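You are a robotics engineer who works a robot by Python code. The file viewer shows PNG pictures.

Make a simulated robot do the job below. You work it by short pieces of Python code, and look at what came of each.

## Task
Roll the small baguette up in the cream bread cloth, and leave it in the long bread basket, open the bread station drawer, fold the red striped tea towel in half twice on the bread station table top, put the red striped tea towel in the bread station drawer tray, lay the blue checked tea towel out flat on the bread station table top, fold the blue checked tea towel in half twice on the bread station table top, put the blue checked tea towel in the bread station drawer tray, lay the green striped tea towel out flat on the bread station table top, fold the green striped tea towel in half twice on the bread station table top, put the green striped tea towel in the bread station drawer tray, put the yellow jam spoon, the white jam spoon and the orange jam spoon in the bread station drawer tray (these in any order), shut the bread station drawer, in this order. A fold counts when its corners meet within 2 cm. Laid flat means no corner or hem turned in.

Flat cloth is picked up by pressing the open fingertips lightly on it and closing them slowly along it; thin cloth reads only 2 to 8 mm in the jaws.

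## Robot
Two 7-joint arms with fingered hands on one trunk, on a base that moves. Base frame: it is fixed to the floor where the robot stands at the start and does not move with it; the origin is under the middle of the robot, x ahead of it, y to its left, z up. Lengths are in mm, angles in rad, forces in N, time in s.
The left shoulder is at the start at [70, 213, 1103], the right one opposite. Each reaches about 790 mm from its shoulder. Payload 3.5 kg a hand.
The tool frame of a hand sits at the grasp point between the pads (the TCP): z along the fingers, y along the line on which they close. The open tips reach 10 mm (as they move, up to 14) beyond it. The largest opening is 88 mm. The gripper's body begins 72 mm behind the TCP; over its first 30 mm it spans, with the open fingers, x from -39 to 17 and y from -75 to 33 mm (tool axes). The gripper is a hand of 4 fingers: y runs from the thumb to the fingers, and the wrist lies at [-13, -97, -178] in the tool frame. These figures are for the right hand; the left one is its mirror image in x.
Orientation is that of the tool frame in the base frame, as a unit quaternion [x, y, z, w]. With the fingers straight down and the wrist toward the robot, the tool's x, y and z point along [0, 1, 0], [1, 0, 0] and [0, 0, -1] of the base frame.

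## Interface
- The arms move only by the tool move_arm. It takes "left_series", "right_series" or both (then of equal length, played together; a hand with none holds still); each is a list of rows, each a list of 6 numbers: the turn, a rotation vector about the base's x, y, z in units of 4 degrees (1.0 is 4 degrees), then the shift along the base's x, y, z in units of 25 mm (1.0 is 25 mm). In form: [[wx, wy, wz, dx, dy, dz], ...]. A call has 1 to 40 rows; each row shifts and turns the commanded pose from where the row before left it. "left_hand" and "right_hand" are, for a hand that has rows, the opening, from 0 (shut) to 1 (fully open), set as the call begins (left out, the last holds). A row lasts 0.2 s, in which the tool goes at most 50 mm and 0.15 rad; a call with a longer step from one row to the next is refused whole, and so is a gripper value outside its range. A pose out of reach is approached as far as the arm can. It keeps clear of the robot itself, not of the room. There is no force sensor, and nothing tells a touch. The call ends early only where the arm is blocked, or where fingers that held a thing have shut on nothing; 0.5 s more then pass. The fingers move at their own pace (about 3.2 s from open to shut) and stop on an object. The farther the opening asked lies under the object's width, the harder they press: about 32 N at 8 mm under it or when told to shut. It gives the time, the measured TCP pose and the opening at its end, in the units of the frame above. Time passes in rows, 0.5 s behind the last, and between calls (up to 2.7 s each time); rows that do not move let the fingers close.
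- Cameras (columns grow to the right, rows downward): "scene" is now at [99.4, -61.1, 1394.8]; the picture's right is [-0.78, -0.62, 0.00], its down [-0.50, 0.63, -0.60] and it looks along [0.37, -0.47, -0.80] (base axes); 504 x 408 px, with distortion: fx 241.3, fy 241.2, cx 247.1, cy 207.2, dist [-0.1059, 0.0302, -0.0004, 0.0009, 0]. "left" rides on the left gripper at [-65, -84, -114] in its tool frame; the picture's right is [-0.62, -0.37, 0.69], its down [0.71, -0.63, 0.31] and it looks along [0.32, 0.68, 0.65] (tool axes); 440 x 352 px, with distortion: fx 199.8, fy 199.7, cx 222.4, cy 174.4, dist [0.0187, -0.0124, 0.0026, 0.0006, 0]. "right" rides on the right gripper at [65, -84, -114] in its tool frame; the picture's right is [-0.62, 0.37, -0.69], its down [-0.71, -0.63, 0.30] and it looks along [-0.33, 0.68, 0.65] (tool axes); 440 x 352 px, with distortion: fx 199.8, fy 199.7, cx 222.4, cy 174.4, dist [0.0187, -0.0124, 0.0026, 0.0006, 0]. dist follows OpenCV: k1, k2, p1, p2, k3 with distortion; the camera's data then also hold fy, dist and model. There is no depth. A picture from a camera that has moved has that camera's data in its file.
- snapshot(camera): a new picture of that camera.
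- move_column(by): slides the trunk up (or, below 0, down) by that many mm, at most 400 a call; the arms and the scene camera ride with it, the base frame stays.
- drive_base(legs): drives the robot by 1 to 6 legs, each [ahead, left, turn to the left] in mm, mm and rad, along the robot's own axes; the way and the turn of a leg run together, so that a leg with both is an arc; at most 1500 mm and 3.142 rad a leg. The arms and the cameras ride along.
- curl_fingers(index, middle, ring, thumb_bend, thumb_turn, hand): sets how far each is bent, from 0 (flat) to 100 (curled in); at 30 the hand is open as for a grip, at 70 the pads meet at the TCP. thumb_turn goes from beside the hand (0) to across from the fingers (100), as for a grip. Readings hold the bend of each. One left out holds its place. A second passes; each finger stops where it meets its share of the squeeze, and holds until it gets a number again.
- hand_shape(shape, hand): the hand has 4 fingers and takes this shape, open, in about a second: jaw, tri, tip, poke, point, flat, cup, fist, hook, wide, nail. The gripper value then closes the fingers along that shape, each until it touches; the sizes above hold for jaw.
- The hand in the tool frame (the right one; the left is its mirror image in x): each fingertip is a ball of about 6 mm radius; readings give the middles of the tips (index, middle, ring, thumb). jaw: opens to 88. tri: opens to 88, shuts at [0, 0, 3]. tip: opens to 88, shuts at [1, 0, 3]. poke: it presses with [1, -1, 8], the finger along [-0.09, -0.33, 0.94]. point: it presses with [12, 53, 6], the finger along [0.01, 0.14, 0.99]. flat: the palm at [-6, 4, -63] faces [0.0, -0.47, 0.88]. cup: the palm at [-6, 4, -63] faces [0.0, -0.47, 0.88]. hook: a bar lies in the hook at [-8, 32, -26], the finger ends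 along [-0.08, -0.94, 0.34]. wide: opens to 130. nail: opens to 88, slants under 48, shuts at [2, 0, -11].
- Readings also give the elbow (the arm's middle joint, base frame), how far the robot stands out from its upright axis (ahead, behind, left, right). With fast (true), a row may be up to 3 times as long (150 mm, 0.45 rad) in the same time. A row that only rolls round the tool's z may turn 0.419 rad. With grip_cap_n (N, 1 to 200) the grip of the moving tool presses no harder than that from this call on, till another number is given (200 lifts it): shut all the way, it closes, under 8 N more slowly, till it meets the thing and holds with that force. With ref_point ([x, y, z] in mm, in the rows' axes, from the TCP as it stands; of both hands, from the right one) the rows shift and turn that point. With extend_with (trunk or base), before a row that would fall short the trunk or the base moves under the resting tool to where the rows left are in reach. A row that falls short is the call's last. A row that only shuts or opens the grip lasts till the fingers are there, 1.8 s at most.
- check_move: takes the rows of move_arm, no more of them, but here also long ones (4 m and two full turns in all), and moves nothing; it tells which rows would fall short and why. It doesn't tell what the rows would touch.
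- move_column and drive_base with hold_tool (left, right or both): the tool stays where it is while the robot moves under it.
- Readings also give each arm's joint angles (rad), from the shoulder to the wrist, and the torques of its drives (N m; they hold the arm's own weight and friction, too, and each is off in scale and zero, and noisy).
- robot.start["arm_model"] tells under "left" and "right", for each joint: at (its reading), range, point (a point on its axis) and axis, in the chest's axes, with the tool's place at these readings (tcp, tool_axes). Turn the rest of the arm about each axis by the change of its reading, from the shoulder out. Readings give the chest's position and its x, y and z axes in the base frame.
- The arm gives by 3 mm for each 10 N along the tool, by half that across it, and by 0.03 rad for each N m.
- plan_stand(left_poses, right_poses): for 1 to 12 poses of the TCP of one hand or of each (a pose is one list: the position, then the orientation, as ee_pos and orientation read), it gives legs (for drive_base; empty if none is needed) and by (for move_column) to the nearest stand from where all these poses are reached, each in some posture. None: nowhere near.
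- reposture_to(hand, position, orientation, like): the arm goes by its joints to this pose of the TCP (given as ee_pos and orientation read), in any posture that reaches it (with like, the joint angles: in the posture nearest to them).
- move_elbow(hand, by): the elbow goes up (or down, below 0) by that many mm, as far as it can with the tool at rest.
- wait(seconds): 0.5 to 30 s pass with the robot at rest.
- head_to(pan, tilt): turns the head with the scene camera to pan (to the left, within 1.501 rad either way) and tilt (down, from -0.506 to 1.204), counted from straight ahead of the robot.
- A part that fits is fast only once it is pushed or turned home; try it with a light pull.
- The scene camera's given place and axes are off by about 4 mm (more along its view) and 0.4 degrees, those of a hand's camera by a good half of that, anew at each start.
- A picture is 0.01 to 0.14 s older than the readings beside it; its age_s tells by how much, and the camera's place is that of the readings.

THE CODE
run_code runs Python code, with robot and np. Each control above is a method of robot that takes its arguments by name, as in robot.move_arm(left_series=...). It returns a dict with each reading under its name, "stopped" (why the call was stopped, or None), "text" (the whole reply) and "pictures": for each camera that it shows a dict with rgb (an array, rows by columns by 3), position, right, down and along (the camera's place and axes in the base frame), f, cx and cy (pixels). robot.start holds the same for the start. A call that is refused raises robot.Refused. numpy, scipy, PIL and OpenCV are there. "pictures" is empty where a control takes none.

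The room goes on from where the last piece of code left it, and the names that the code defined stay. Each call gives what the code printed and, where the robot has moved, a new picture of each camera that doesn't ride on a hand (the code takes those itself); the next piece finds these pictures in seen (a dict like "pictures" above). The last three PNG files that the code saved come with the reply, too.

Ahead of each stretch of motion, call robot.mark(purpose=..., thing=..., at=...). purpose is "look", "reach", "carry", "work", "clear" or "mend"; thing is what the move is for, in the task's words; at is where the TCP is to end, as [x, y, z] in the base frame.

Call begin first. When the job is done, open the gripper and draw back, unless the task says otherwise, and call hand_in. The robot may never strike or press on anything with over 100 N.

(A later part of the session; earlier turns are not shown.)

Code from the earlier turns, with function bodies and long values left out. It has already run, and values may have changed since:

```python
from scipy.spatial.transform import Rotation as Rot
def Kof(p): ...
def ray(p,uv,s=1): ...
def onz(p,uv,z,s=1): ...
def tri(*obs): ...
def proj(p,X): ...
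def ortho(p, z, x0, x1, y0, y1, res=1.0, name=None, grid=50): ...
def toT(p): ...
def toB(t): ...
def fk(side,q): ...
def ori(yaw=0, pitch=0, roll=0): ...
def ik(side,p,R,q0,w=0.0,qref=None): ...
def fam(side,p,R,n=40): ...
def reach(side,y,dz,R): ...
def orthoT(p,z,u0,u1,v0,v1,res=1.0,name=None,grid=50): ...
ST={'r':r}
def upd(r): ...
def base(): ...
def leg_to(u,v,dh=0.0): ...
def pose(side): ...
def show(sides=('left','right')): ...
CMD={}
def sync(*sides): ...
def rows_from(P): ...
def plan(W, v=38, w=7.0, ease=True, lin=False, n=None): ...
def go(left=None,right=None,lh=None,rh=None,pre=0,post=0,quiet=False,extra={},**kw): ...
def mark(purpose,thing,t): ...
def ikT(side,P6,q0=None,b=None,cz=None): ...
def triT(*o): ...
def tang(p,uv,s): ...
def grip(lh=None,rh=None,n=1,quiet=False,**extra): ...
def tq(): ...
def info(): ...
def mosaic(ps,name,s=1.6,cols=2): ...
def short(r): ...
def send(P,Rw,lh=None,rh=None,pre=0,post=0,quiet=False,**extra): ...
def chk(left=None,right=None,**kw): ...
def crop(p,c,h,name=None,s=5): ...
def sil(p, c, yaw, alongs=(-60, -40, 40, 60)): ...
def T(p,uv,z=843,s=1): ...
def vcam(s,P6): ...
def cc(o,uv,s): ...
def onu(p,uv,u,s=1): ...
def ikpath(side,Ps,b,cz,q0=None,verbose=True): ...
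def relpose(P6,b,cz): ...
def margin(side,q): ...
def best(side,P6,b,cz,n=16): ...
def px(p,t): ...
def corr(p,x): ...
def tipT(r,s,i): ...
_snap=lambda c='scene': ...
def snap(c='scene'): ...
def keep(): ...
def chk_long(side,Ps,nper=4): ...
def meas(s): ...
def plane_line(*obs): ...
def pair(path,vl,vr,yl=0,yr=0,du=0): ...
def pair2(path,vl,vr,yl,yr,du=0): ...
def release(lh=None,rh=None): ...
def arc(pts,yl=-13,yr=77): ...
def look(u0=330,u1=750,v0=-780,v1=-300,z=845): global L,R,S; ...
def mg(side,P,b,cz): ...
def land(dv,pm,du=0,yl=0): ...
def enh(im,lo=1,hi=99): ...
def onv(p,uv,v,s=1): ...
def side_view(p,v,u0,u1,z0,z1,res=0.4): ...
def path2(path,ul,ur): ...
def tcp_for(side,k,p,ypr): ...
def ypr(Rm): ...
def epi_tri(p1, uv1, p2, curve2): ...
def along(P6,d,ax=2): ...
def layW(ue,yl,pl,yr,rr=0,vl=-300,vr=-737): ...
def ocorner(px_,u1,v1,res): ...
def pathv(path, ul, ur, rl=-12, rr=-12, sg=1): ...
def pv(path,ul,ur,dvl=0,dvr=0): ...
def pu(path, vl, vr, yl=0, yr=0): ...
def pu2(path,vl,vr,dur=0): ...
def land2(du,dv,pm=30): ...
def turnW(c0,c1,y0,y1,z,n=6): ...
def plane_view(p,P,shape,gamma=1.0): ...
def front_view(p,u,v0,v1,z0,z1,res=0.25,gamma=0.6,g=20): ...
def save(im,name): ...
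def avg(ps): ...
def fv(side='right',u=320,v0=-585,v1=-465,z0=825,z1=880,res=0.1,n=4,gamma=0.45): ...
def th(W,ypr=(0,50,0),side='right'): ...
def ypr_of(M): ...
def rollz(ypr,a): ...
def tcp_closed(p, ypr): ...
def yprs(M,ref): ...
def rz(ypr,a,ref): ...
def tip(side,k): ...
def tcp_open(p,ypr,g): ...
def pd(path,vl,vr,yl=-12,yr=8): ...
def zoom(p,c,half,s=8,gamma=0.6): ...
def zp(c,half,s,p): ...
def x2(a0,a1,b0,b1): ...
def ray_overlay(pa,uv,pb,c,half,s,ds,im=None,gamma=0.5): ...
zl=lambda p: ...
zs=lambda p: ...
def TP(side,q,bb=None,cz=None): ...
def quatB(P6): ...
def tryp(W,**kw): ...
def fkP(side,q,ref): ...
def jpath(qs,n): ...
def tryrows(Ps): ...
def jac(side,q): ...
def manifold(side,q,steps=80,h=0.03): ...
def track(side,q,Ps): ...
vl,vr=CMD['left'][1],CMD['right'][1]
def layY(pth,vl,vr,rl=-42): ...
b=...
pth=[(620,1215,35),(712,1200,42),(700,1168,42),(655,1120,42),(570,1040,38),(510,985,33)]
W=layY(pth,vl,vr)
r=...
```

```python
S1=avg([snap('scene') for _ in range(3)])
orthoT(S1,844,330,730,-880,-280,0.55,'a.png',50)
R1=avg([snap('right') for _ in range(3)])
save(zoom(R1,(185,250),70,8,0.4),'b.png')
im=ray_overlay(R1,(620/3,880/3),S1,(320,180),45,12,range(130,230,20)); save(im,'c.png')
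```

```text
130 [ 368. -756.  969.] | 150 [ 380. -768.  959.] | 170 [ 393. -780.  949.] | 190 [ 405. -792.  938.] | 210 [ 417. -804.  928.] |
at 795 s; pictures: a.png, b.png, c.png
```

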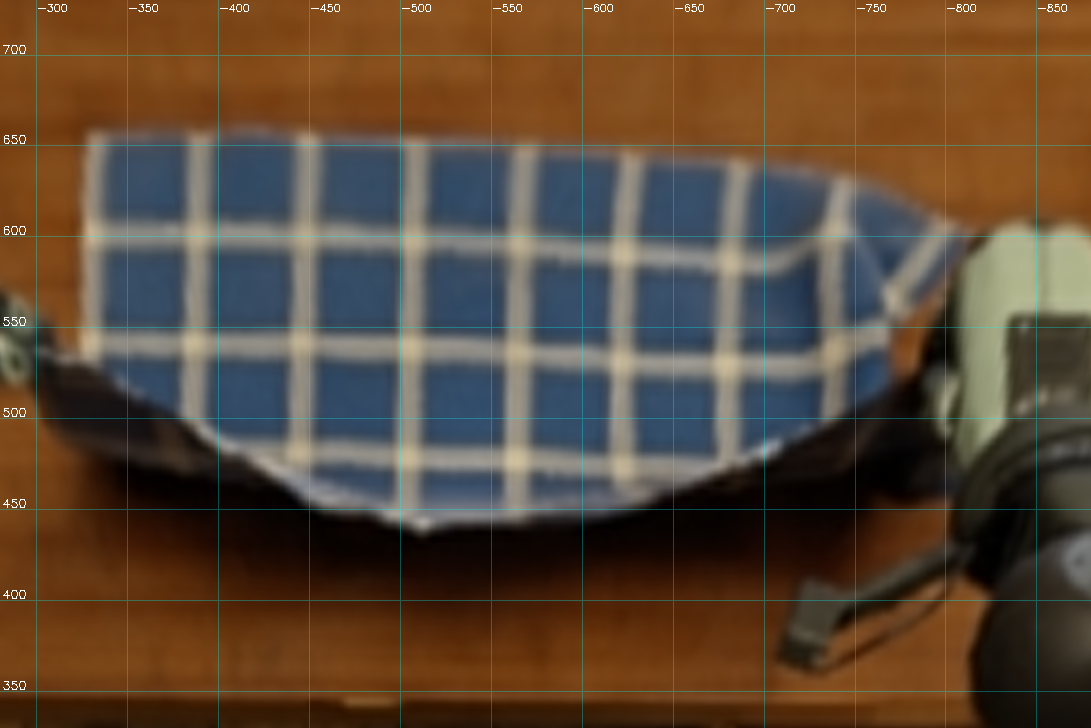

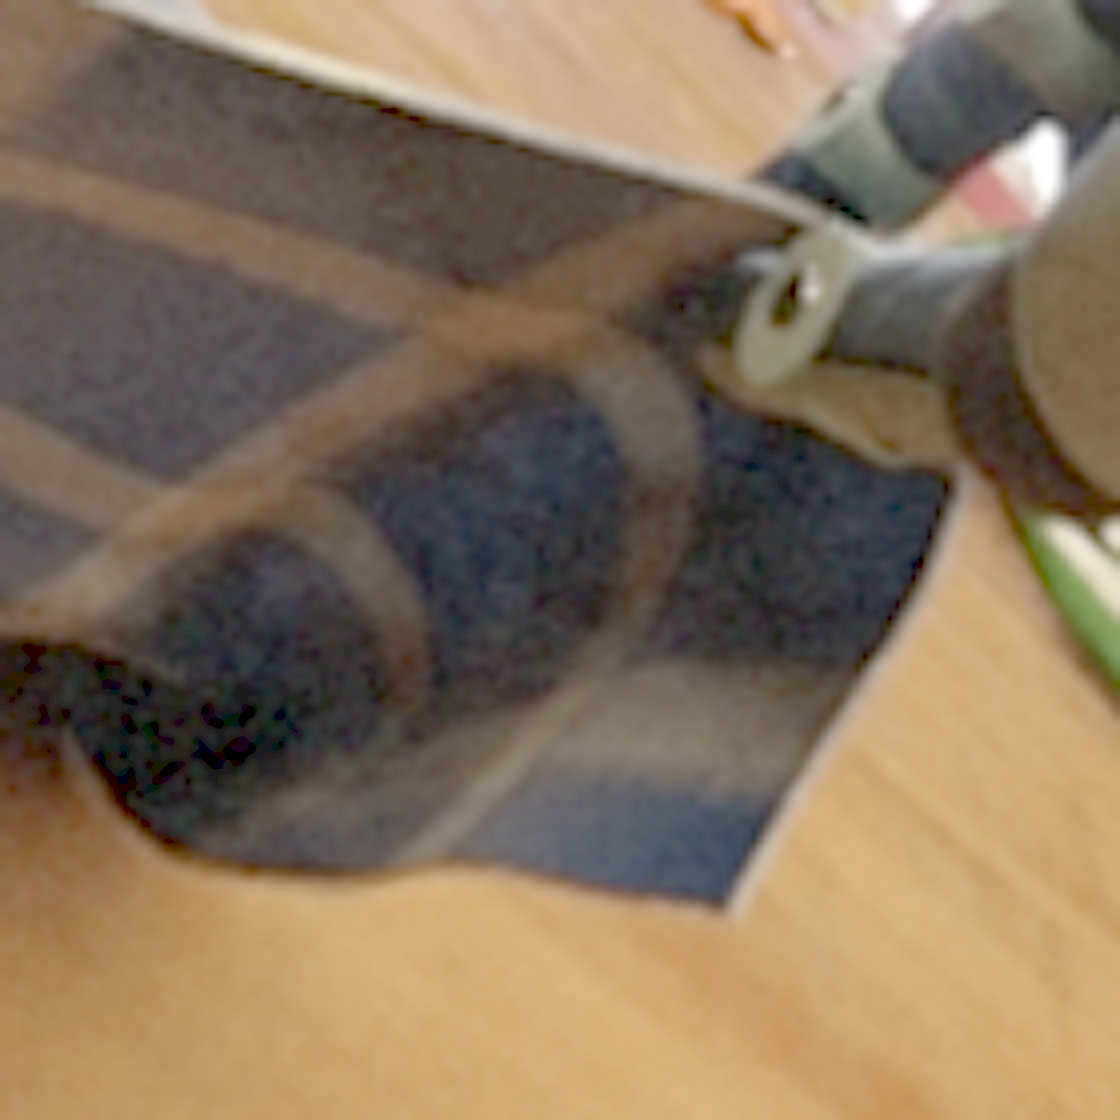

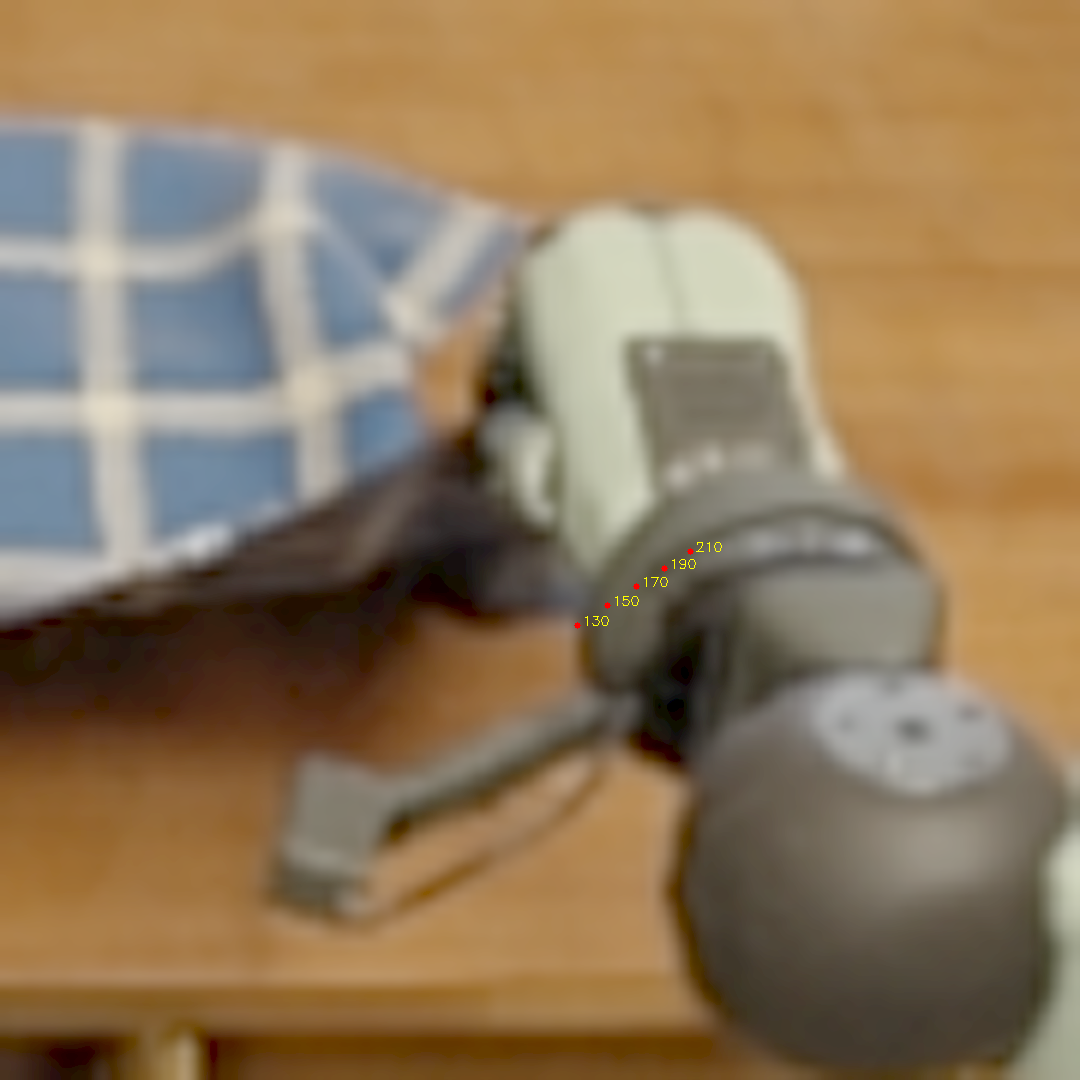

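```python
l0=CMD['left'].copy(); r0=CMD['right'].copy()
def lay3(pth):
    return dict(left=[[l0[0]+du,l0[1]+dv,z,-4,p,-42] for du,dv,z,p in pth],right=[[r0[0]+du+min(10,-du/5),r0[1]+dv,z,0,p,0] for du,dv,z,p in pth])
W=lay3([(-12,22,955,33),(-30,60,922,33)])
if chk(**W,v=70,w=25):
    go(**W,v=70,w=25,post=1)
    S1=snap('scene'); R1=snap('right')
    orthoT(S1,844,300,730,-880,-230,0.6,'a.png',50)
    save(zoom(R1,(175,240),90,6,0.4),'b.png')
```

```text
2 rows: every row is in reach
t 797.0 stopped None base [-109.9  -545.15   -0.  ] chest z 1221.5
  left [ 396.6 -290.6  921.7] ypr [ -3.8  32.8 -42.1] gap 0.0 bend [68.0, 100.0, 100.0, 32.0, 100.0] elbow [  31.  -59. 1135.] q [ 0.6   1.29  1.81  1.73 -0.4  -0.27 -1.37]
  right [ 395.3 -683.1  922. ] ypr [ 0.1 33.  -0.3] gap 0.0 bend [70.0, 100.0, 100.0, 70.0, 100.0] elbow [ 253. -806. 1249.] q [ 1.76  0.17  0.13  2.1  -1.2   1.49 -1.4 ]
   err left [-0.4  0.3 -0.3  0.2 -0.2 -0.1]
   err right [-0.1 -0.1  0.   0.1  0.  -0.3]
at 798 s; pictures: scene, a.png, b.png
```

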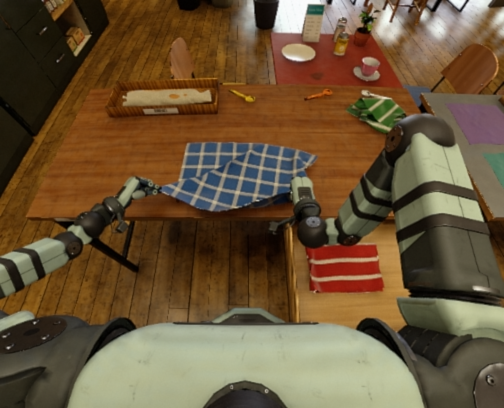

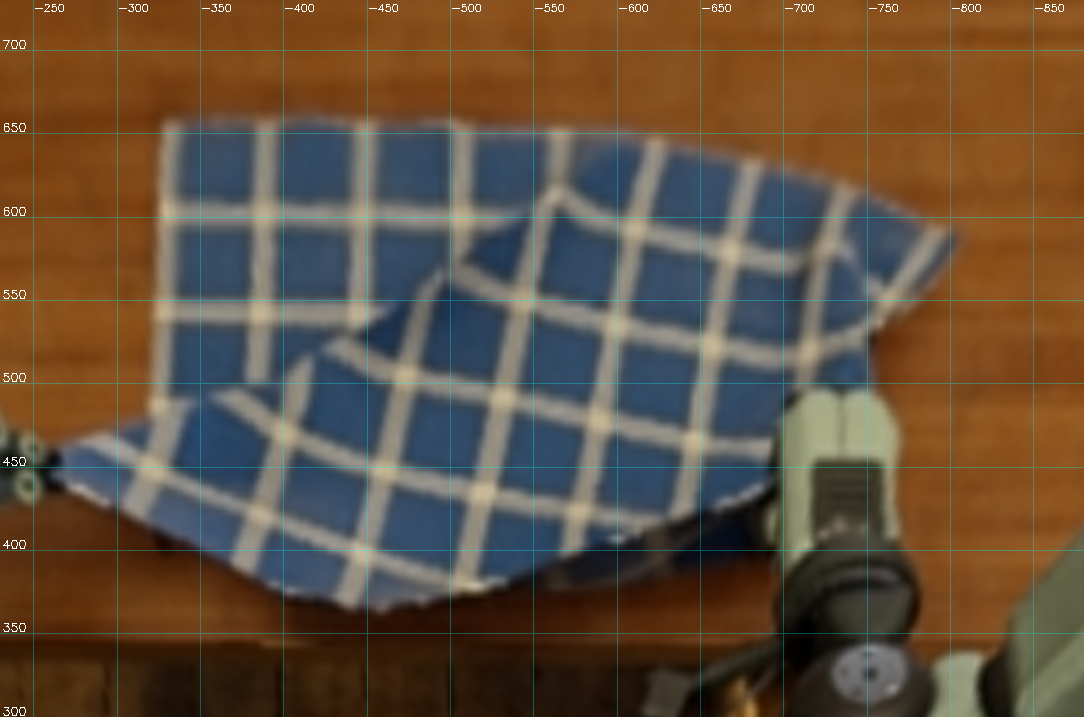

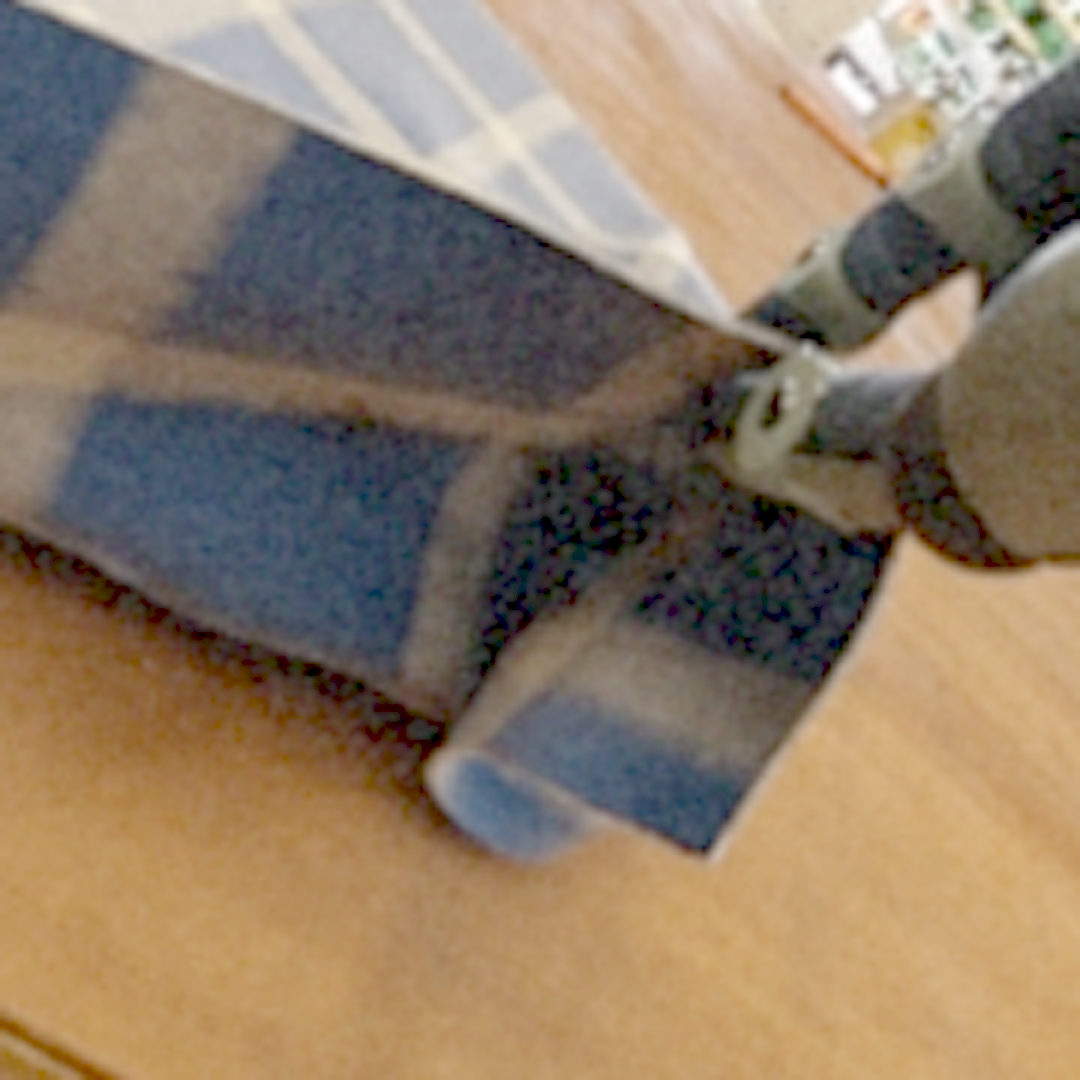

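```python
W=dict(left=[[362,-318,897,-6,38,-42],[330,-346,868,-8,44,-42]],right=[[355,-710,897,2,38,0],[308,-738,868,4,44,0]])
if chk(**W,v=70,w=25):
    go(**W,v=70,w=25,post=1)
    S1=snap('scene'); R1=snap('right'); L1=snap('left')
    orthoT(S1,844,260,700,-900,-250,0.6,'a.png',50)
    save(zoom(R1,(175,235),110,5,0.4),'b.png')
    save(zoom(L1,(300,220),130,4,0.4),'c.png')
```

```text
4 rows: every row is in reach
t 804.5 stopped None base [-109.9  -545.15   -0.  ] chest z 1221.7
  left [ 329.8 -345.9  868.1] ypr [ -8.1  44.  -42.2] gap 0.0 bend [69.0, 100.0, 100.0, 32.0, 100.0] elbow [  23.  -81. 1082.] q [ 0.37  1.13  1.71  1.68 -0.74 -0.4  -1.62]
  right [ 307.  -738.5  867.4] ypr [ 3.9 43.7 -0. ] gap 0.0 bend [70.0, 100.0, 100.0, 70.0, 100.0] elbow [ 256. -741. 1188.] q [ 1.55 -0.08 -0.05  2.15  0.01  2.01  0.06]
   err left [-0.2  0.1  0.1 -0.1 -0.  -0.2]
   err right [-1.  -0.5 -0.6 -0.1 -0.3 -0. ]
at 805 s; pictures: scene, a.png, b.png, c.png
```

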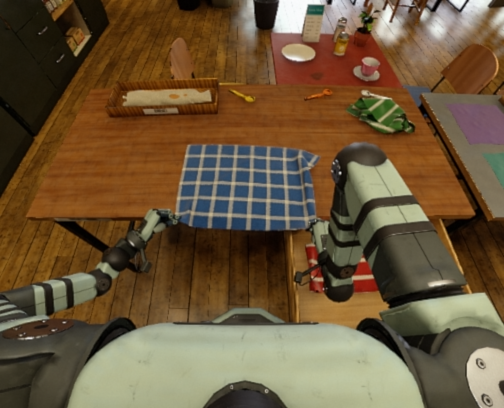

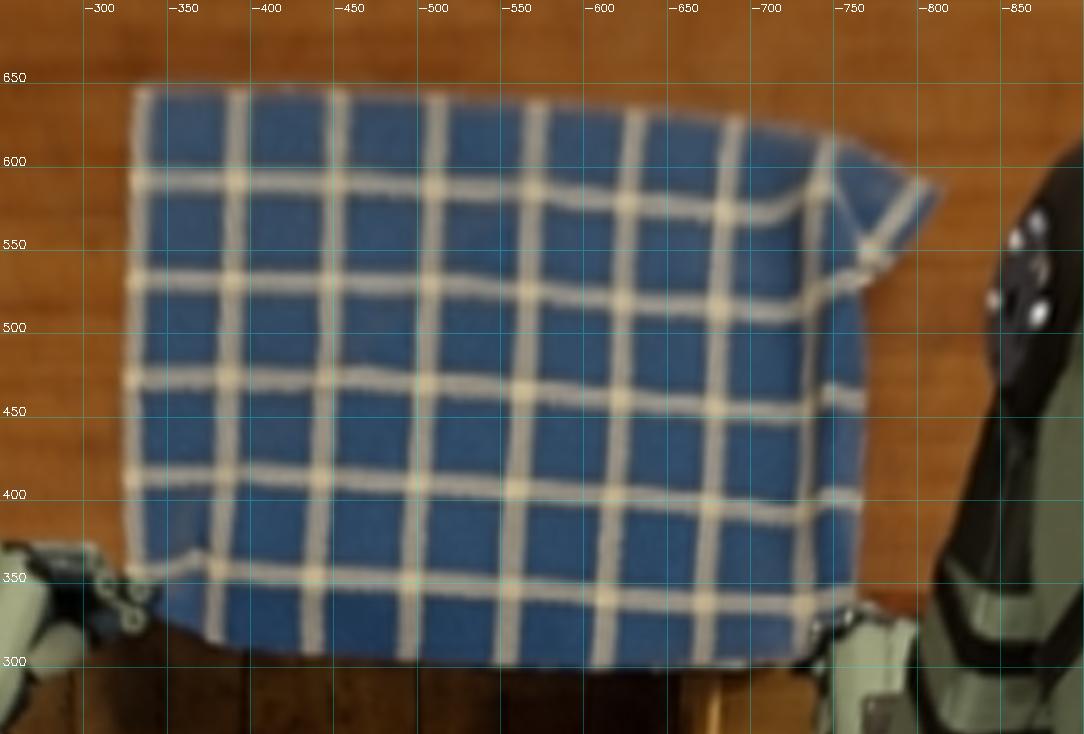

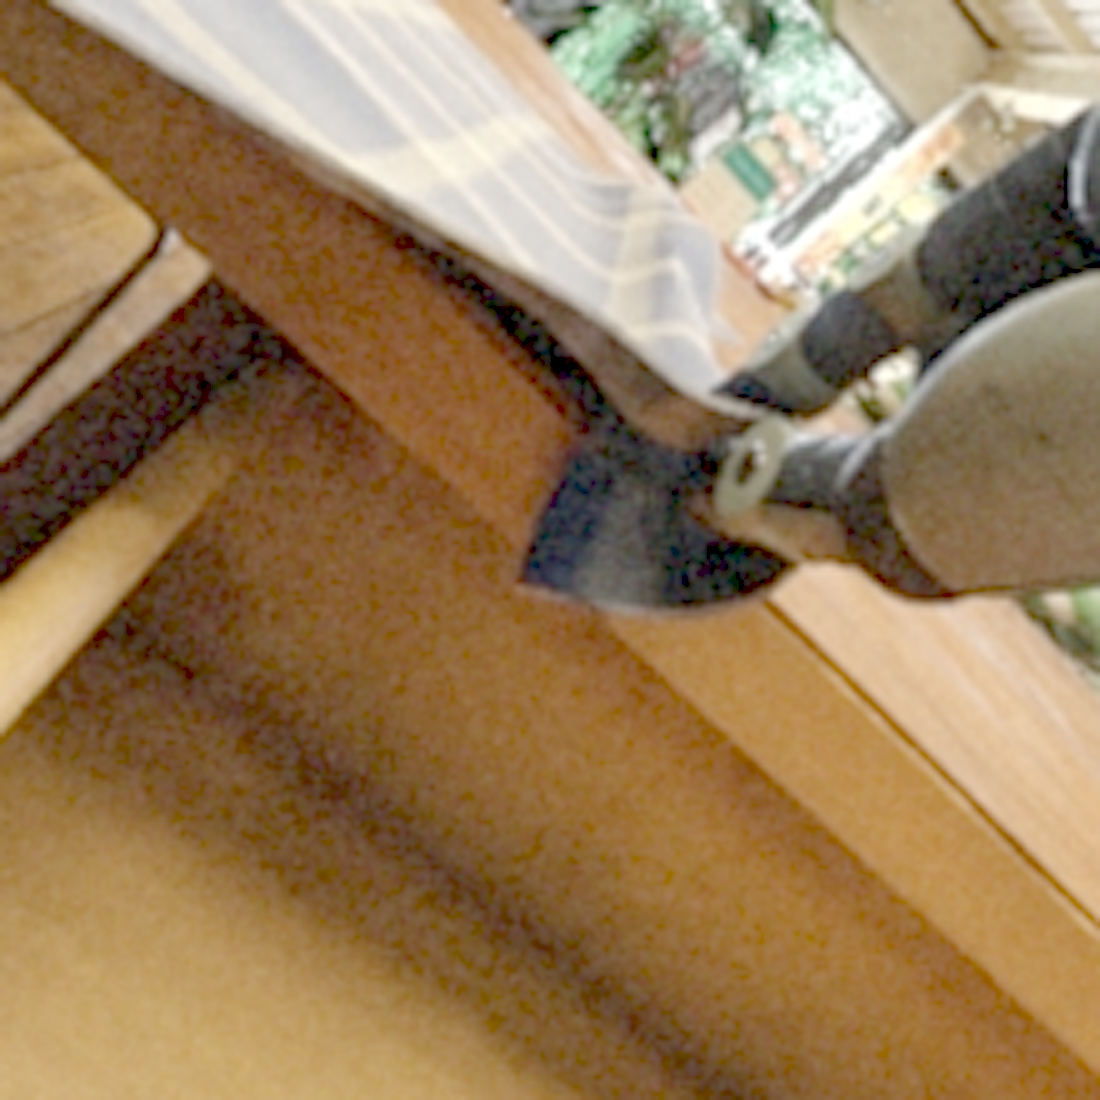

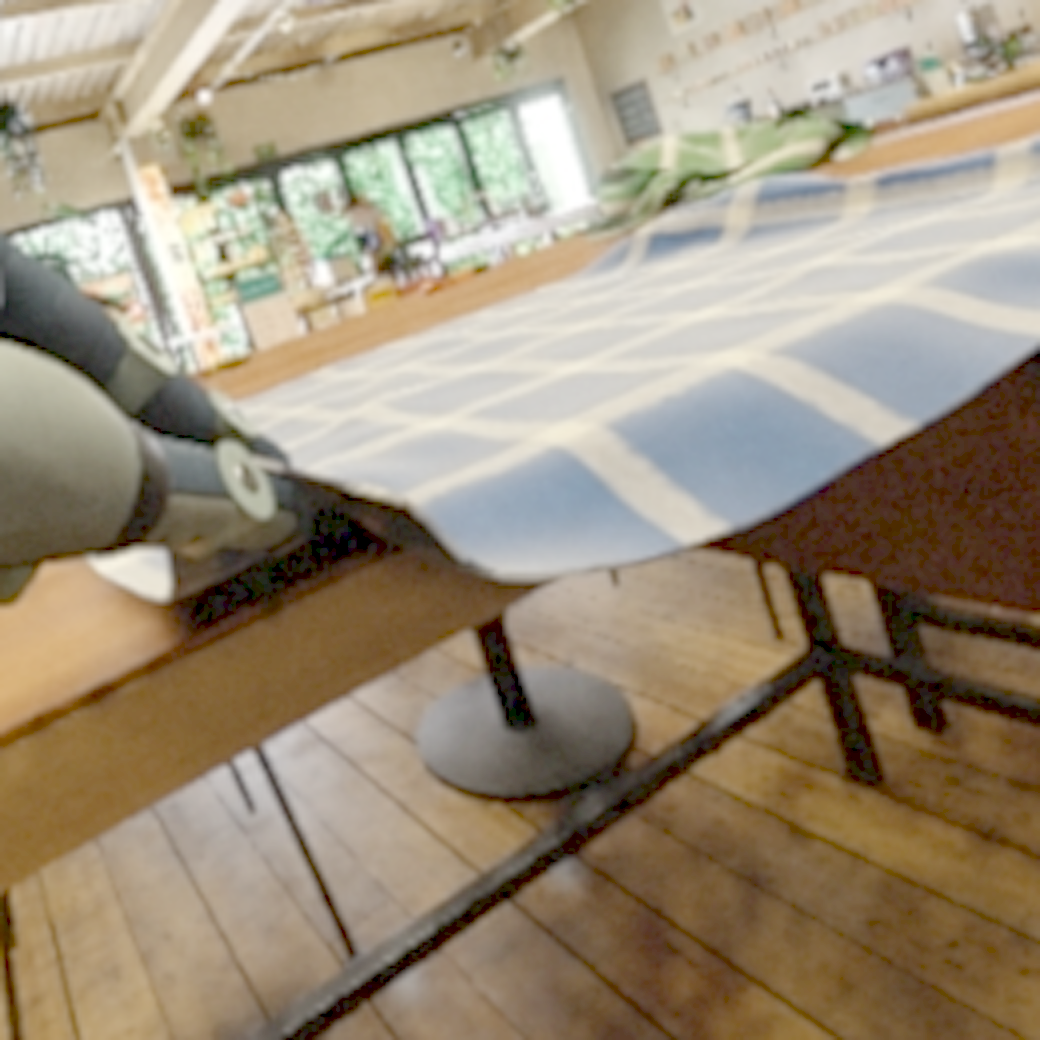

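```python
qr=np.array(ST['r']['right_joint angles']); print(qr, robot.start['arm_model']['right']['range'])
def manifold2(side,q,sgn,j=1,steps=80,h=0.04):
    p,R,_,_=fk(side,q); out=[q.copy()]; prev=None
    for i in range(steps):
        n=np.linalg.svd(jac(side,q))[2][-1]
        n=n*sgn*np.sign(n[j]) if prev is None else n*np.sign(n@prev)
        prev=n; q=q+h*n
        for k in range(2):
            pp,RR,_,_=fk(side,q); e=np.r_[p-pp,200*Rot.from_matrix(R@RR.T).as_rotvec()]; q=q+np.linalg.pinv(jac(side,q))@e
        out.append(q.copy())
    return np.array(out)
for sg in (1,-1):
    for q in manifold2('right',qr,sg,steps=130)[::13]: print(sg,q.round(2),fk('right',q)[2][3].round())
print(tip('right',3),tip('right',0))
R1=avg([snap('right') for _ in range(6)])
save(front_view(R1,305,-790,-660,805,890,res=0.12,gamma=0.4,g=10),'a.png')
```

```text
[ 1.55 -0.07 -0.05  2.15  0.01  2.01  0.06] [[-1.15192, 2.96706], [-0.40143, 2.56563], [-2.56563, 2.56563], [0.03491, 2.51327], [-1.46608, 1.46608], [-2.00713, 2.00713], [-3.00197, 3.00197]]
1 [ 1.55 -0.08 -0.05  2.15  0.01  2.01  0.06] [ 362. -190.  -33.]
1 [1.53 0.13 0.16 2.15 0.42 2.03 0.18] [ 360. -245.  -38.]
1 [1.46 0.33 0.39 2.13 0.81 2.06 0.3 ] [ 346. -296.  -57.]
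1 [1.32 0.51 0.65 2.1  1.18 2.12 0.4 ] [ 321. -339.  -87.]
1 [1.13 0.64 0.95 2.07 1.51 2.21 0.47] [ 287. -369. -121.]
1 [0.88 0.72 1.29 2.03 1.79 2.3  0.5 ] [ 248. -385. -157.]
1 [0.62 0.74 1.65 2.   2.04 2.41 0.49] [ 209. -389. -190.]
1 [0.37 0.69 2.02 1.96 2.28 2.51 0.45] [ 168. -379. -222.]
1 [0.15 0.56 2.37 1.93 2.52 2.62 0.38] [ 127. -352. -253.]
1 [-0.01  0.37  2.7   1.9   2.79  2.72  0.25] [  92. -306. -279.]
1 [-0.09  0.12  3.    1.89  3.08  2.77  0.09] [  71. -243. -294.]
-1 [ 1.55 -0.08 -0.05  2.15  0.01  2.01  0.06] [ 362. -190.  -33.]
-1 [ 1.51 -0.28 -0.27  2.15 -0.4   2.02 -0.07] [ 352. -137.  -43.]
-1 [ 1.41 -0.46 -0.51  2.13 -0.78  2.06 -0.19] [331. -92. -67.]
-1 [ 1.25 -0.61 -0.79  2.11 -1.14  2.12 -0.28] [302. -58. -98.]
-1 [ 1.03 -0.72 -1.11  2.07 -1.46  2.19 -0.35] [ 267.  -37. -133.]
-1 [ 0.78 -0.76 -1.46  2.04 -1.73  2.28 -0.39] [ 230.  -28. -168.]
-1 [ 0.52 -0.74 -1.82  2.   -1.98  2.38 -0.39] [ 191.  -32. -201.]
-1 [ 0.27 -0.66 -2.17  1.97 -2.22  2.49 -0.36] [ 150.  -49. -234.]
-1 [ 0.07 -0.5  -2.52  1.93 -2.48  2.61 -0.29] [ 111.  -84. -264.]
-1 [-0.05 -0.28 -2.83  1.9  -2.76  2.71 -0.16] [  81. -138. -287.]
-1 [-0.1  -0.02 -3.13  1.89 -3.05  2.76 -0.  ] [  69. -206. -296.]
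[ 303.79 -741.7   859.7 ] [ 310.87 -735.91  867.24]
at 805 s; pictures: a.png
```

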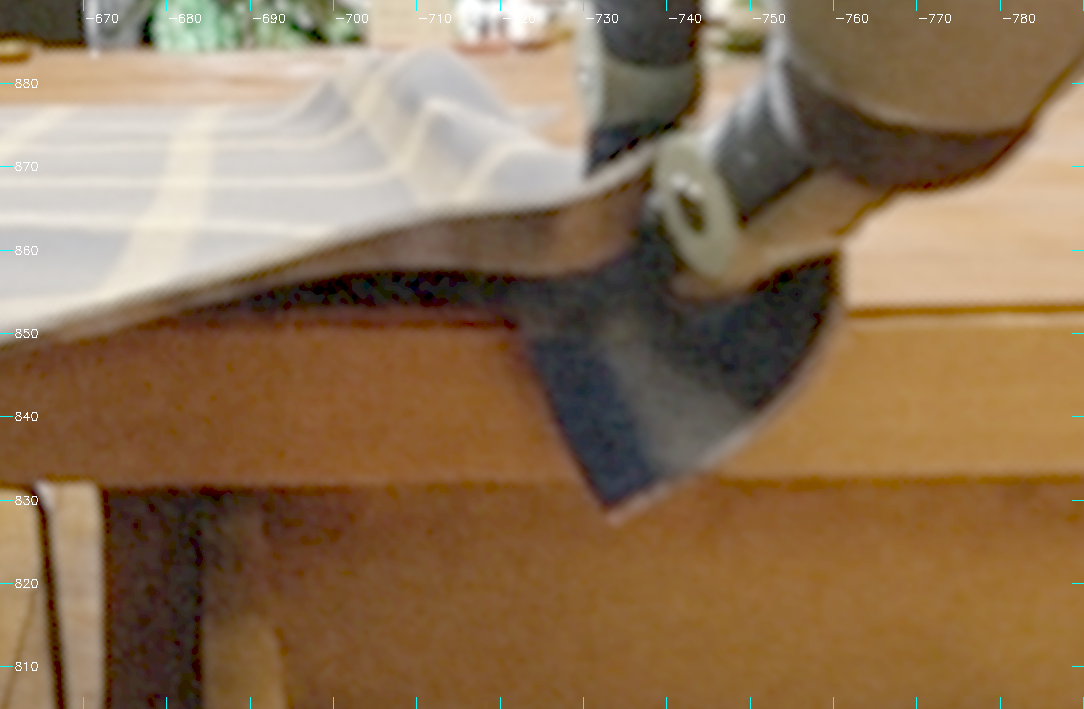

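```python
OS=(4,42,0)
mark('mend','blue checked tea towel',[325,-795,868])
P0=tcp_open([308,-741,861],OS,0.11); P1=tcp_open([316,-769,861],OS,0.11)
if chk(right=[P0,P1],v=30):
    go(right=[P0],rh=0.11,n=3,post=1)
    go(right=[P1],v=30,post=1)
    print(tip('right',3),tip('right',0))
    R1=avg([snap('right') for _ in range(4)]); S1=snap('scene')
    save(front_view(R1,312,-820,-690,805,890,res=0.12,gamma=0.4,g=10),'a.png')
    save(zoom(S1,px(S1,[340,-760,850]),30,16,0.5),'b.png')
```

```text
2 rows: every row is in reach
t 806.3 stopped None base [-109.9  -545.15   -0.  ] chest z 1221.7
  right [ 314.  -741.5  869.6] ypr [ 3.9 42.3 -0. ] gap 12.2 bend [66.0, 93.0, 95.0, 64.0, 100.0] elbow [ 256. -740. 1198.] q [ 1.59 -0.08 -0.06  2.16  0.01  1.96  0.07]
   err right [-0.3 -1.  -0.5 -0.1  0.3 -0. ]
t 807.1 stopped None base [-109.9  -545.15   -0.  ] chest z 1221.7
  right [ 321.5 -768.6  870.1] ypr [ 3.9 42.3 -0. ] gap 12.2 bend [66.0, 93.0, 95.0, 64.0, 100.0] elbow [ 256. -739. 1198.] q [ 1.59 -0.09 -0.16  2.14  0.03  1.94  0.19]
   err right [-0.9 -0.1 -0.  -0.1  0.3 -0. ]
[ 313.69 -769.57  859.57] [ 332.27 -766.99  874.96]
at 807 s; pictures: scene, a.png, b.png
```

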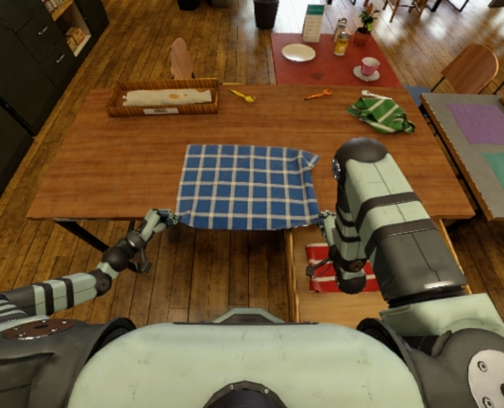

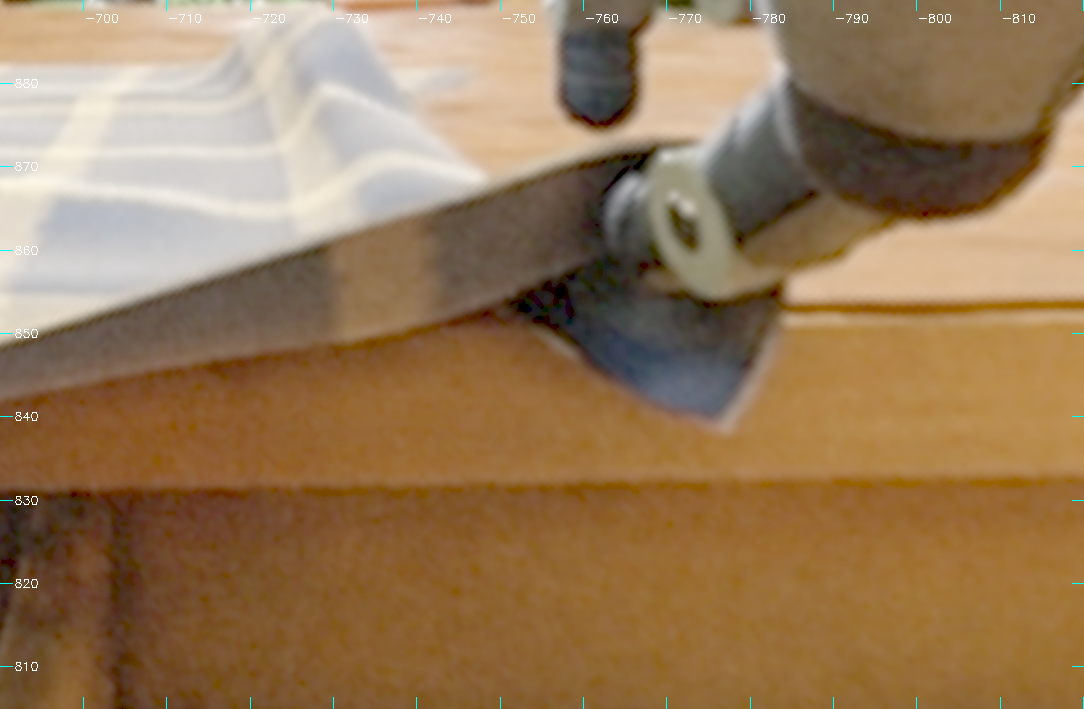

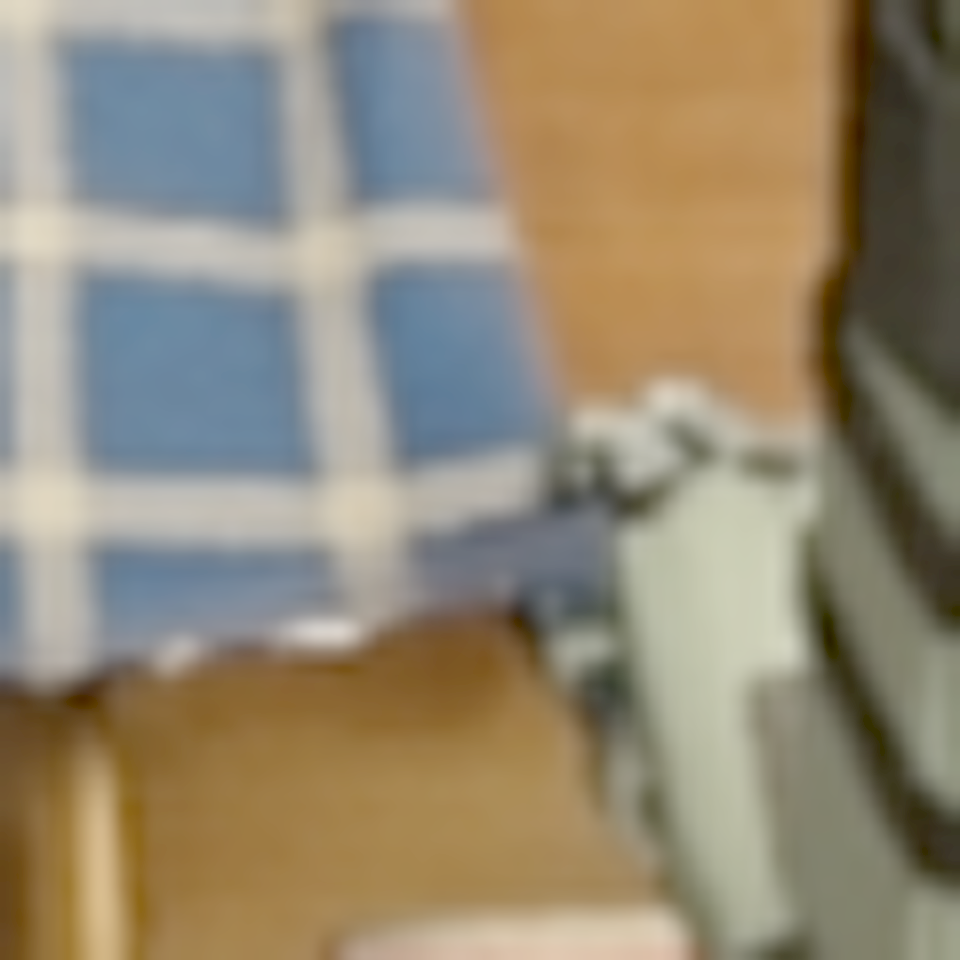

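```python
P1=tcp_open([315,-795,860],OS,0.11)
if chk(right=[P1],v=30):
    go(right=[P1],v=30,post=1)
    print(tip('right',3),tip('right',0))
    R1=avg([snap('right') for _ in range(4)]); S1=snap('scene')
    save(front_view(R1,312,-845,-715,805,890,res=0.12,gamma=0.4,g=10),'a.png')
    save(zoom(S1,px(S1,[340,-780,850]),30,16,0.5),'b.png')
```

```text
1 rows: every row is in reach
t 808.2 stopped None base [-109.9  -545.15   -0.  ] chest z 1221.7
  right [ 321.6 -794.7  869. ] ypr [ 4.  42.1 -0.1] gap 12.2 bend [66.0, 93.0, 95.0, 64.0, 100.0] elbow [ 255. -740. 1191.] q [ 1.56 -0.1  -0.25  2.13  0.05  1.95  0.3 ]
   err right [ 0.2 -0.1 -0.1  0.   0.1 -0.1]
[ 313.75 -795.66  858.5 ] [ 332.38 -793.05  873.83]
at 809 s; pictures: scene, a.png, b.png
```

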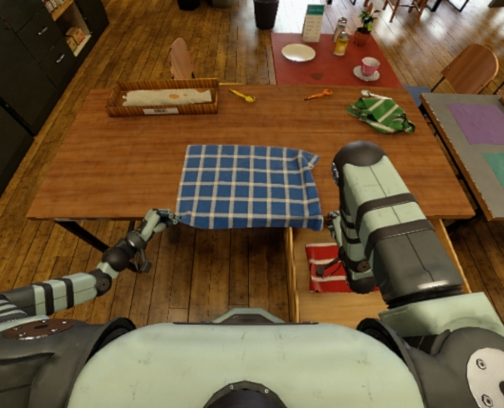

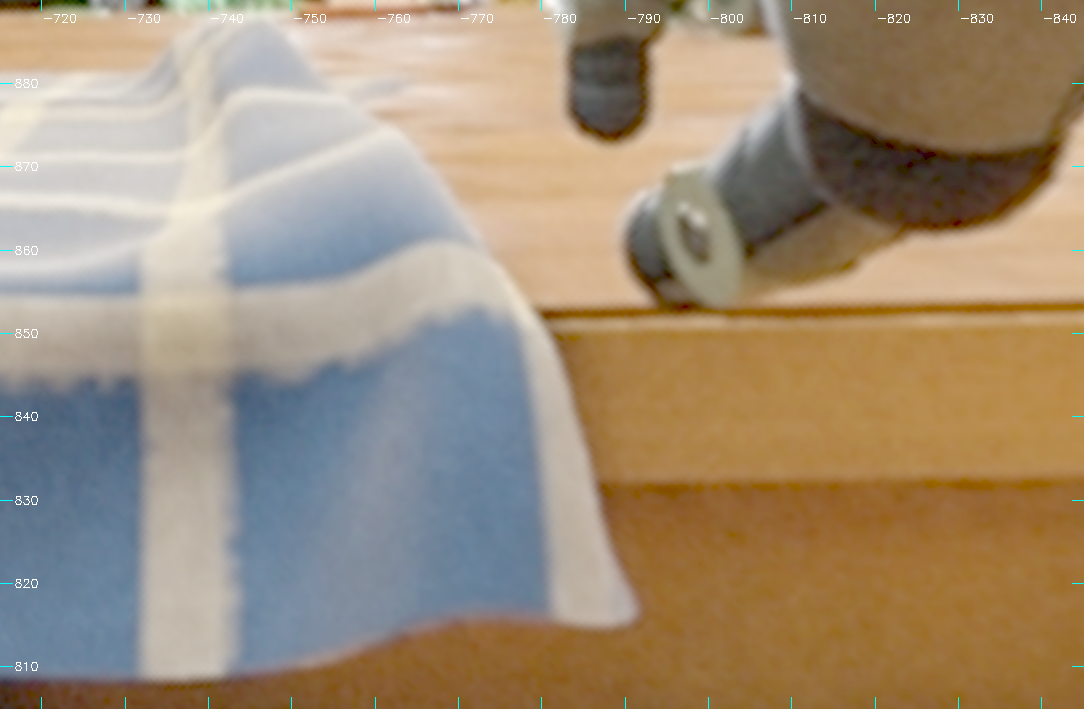

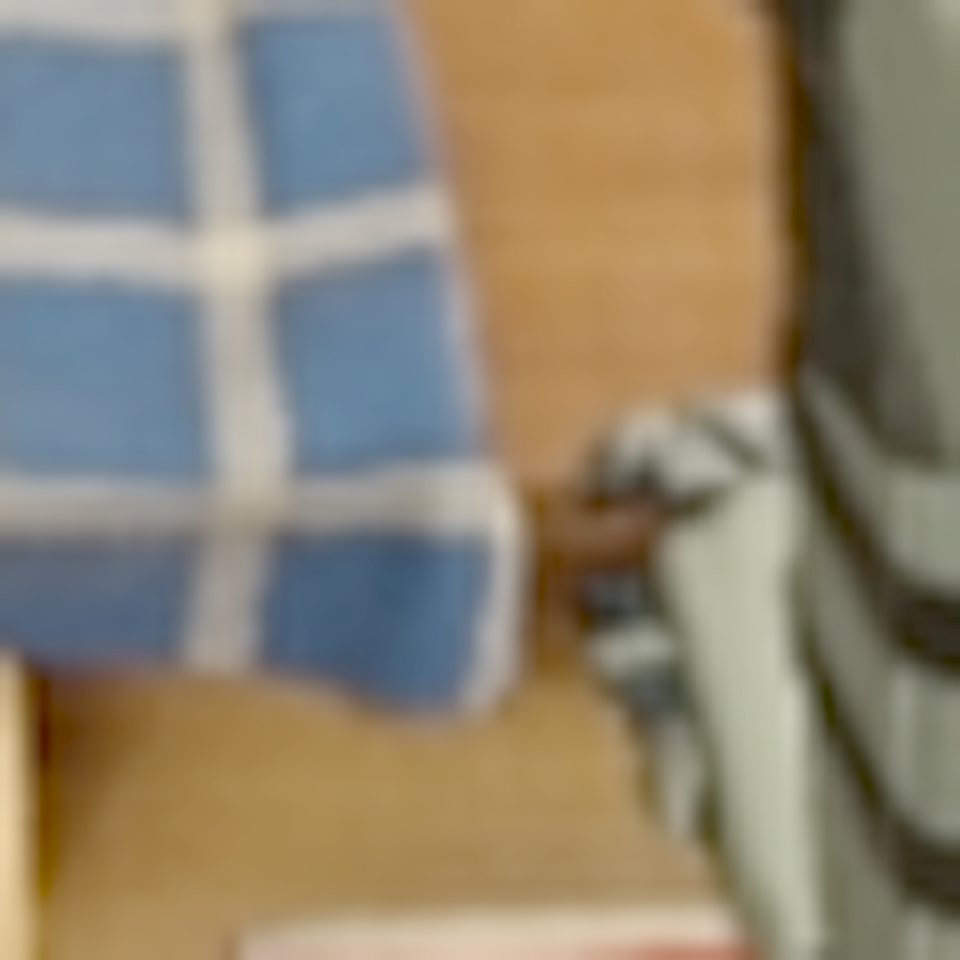

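```python
OLp=(-15,35,0); ORp=(-10,33,0)
Wl=[[324,-328,860,-8,44,-42],[318,-288,866,-10,42,-40],[400,-300,935,-12,36,-20],tcp_closed([622,-344,885],OLp)]
Wr=[[325,-800,880,3,38,0],[345,-815,915,0,28,0],[450,-830,950,-5,22,0],tcp_closed([578,-795,890],ORp)]
ok=chk(left=Wl,right=Wr,v=60,w=15)
```

```text
14 rows: right hand would fall short: row 4, 5, 6, 7, 8, 9, 10 (row 4: joint 2 at its end (1 is at the shoulder); short by 29.0 mm and 0.052 rad; another posture of the arm reaches the last pose; with extend_with the robot looks for a place from which the rows are in reach)
at 809 s; pictures: scene
```

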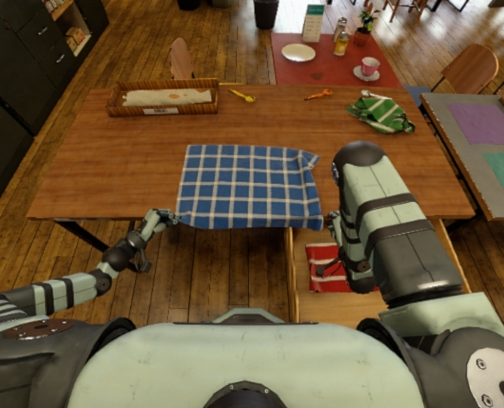

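```python
bb=base(); cz=ST['r']['chest position'][2]; qr=np.array(ST['r']['right_joint angles'])
Pup=[322,-797,905,4,36,0]
def track2(side,q,Ps,off=np.zeros(6)):
    for P in Ps:
        p,R=relpose(np.array(P)-off,bb,cz)
        for k in range(8):
            pp,RR,_,_=fk(side,q); e=np.r_[p-pp,200*Rot.from_matrix(R@RR.T).as_rotvec()]; q=q+np.linalg.pinv(jac(side,q))@e
    return q
qu=track2('right',qr,[Pup]); print(qr,qu.round(2))
chk(right=[Pup],v=40,w=10)
for Pe in ([540,-800,935,-10,30,0],[560,-797,915,-10,33,0]):
    p,R=relpose(Pe,bb,cz); F=[f_ for f_ in fam('right',p,R,30) if f_[1][3]>0.5 and f_[0][1]<-280]
    print(Pe)
    for el,q1 in sorted(F,key=lambda a:np.abs(a[1]-qu).sum())[:8:2]:
        pts=np.array([TP('right',qu+(q1-qu)*t) for t in np.linspace(0,1,7)])
        print('  ',q1.round(2),margin('right',q1).round(2),el.round(),pts.round(0).tolist())
```

```text
[ 1.56 -0.1  -0.25  2.13  0.05  1.95  0.3 ] [ 1.72 -0.22 -0.32  2.28  0.08  1.81  0.44]
1 rows: every row is in reach
[540, -800, 935, -10, 30, 0]
   [ 1.93  0.33  0.3   1.63  0.19  0.87 -0.22] 0.73 [ 342. -297.   74.] [[322.0, -797.0, 905.0], [351.0, -797.0, 887.0], [385.0, -794.0, 877.0], [422.0, -791.0, 876.0], [461.0, -790.0, 885.0], [501.0, -792.0, 905.0], [540.0, -800.0, 935.0]]
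   [ 1.8   0.59  0.62  1.63  0.14  0.9  -0.65] 0.88 [ 321. -361.   36.] [[322.0, -797.0, 905.0], [341.0, -790.0, 874.0], [368.0, -779.0, 856.0], [404.0, -769.0, 853.0], [447.0, -766.0, 865.0], [494.0, -775.0, 893.0], [540.0, -800.0, 935.0]]
   [ 1.71  0.68  0.76  1.63  0.11  0.91 -0.82] 0.88 [ 311. -380.   16.] [[322.0, -797.0, 905.0], [335.0, -785.0, 868.0], [359.0, -768.0, 846.0], [394.0, -754.0, 841.0], [440.0, -750.0, 855.0], [491.0, -764.0, 887.0], [540.0, -800.0, 935.0]]
   [ 1.64  0.73  0.89  1.63  0.09  0.92 -0.95] 0.88 [ 302. -392.   -1.] [[322.0, -797.0, 905.0], [330.0, -780.0, 862.0], [350.0, -757.0, 837.0], [385.0, -739.0, 832.0], [433.0, -734.0, 848.0], [488.0, -753.0, 883.0], [540.0, -800.0, 935.0]]
[560, -797, 915, -10, 33, 0]
   [ 1.82  0.27  0.28  1.49  0.15  0.89 -0.2 ] 0.67 [ 352. -281.   45.] [[322.0, -797.0, 905.0], [354.0, -792.0, 883.0], [391.0, -787.0, 869.0], [431.0, -782.0, 865.0], [474.0, -780.0, 872.0], [518.0, -785.0, 888.0], [560.0, -797.0, 915.0]]
   [ 1.72  0.49  0.55  1.49  0.04  0.91 -0.62] 0.89 [ 336. -336.   18.] [[322.0, -797.0, 905.0], [346.0, -787.0, 873.0], [377.0, -774.0, 852.0], [417.0, -763.0, 846.0], [462.0, -760.0, 855.0], [512.0, -770.0, 878.0], [560.0, -797.0, 915.0]]
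   [ 1.62  0.61  0.75  1.49 -0.03  0.91 -0.88] 1.01 [ 322. -363.   -7.] [[322.0, -797.0, 905.0], [338.0, -780.0, 863.0], [365.0, -759.0, 838.0], [403.0, -742.0, 830.0], [452.0, -738.0, 842.0], [507.0, -754.0, 871.0], [560.0, -797.0, 915.0]]
   [ 1.52  0.68  0.92  1.49 -0.08  0.91 -1.07] 1.02 [ 310. -379.  -29.] [[322.0, -797.0, 905.0], [331.0, -773.0, 855.0], [353.0, -743.0, 826.0], [391.0, -720.0, 818.0], [443.0, -715.0, 832.0], [503.0, -739.0, 865.0], [560.0, -797.0, 915.0]]
at 809 s; pictures: scene
```

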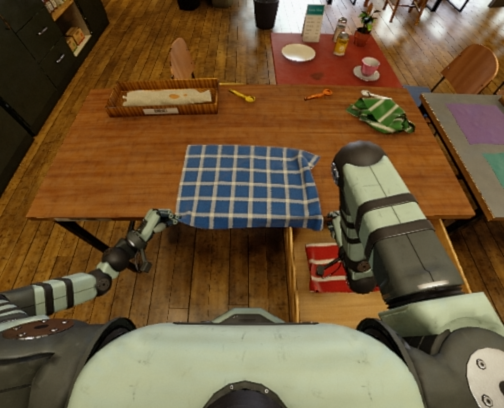

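```python
for Wr in ([[335,-805,878,3,40,0],[390,-820,888,0,38,0],[480,-820,895,-5,35,0],tcp_closed([578,-795,890],ORp)],
           [[335,-797,878,8,40,0],[390,-800,890,12,38,0],[480,-800,905,10,35,0],tcp_closed([578,-795,890],(0,33,0))]):
    ok=chk(left=Wl,right=Wr,v=60,w=15)
    print(track2('right',qr,Wr).round(2))
```

```text
12 rows: every row is in reach
[ 1.75 -0.02 -0.03  1.33  0.23  0.77  0.26]
12 rows: right hand would fall short: row 5, 6, 7, 8, 9, 10, 11 (row 5: joint 2 at its end (1 is at the shoulder); short by 29.0 mm and 0.017 rad; another posture of the arm reaches the last pose; with extend_with the robot looks for a place from which the rows are in reach)
[ 1.49 -0.43 -0.85  1.32  0.09  0.82  0.99]
at 809 s; pictures: scene
```

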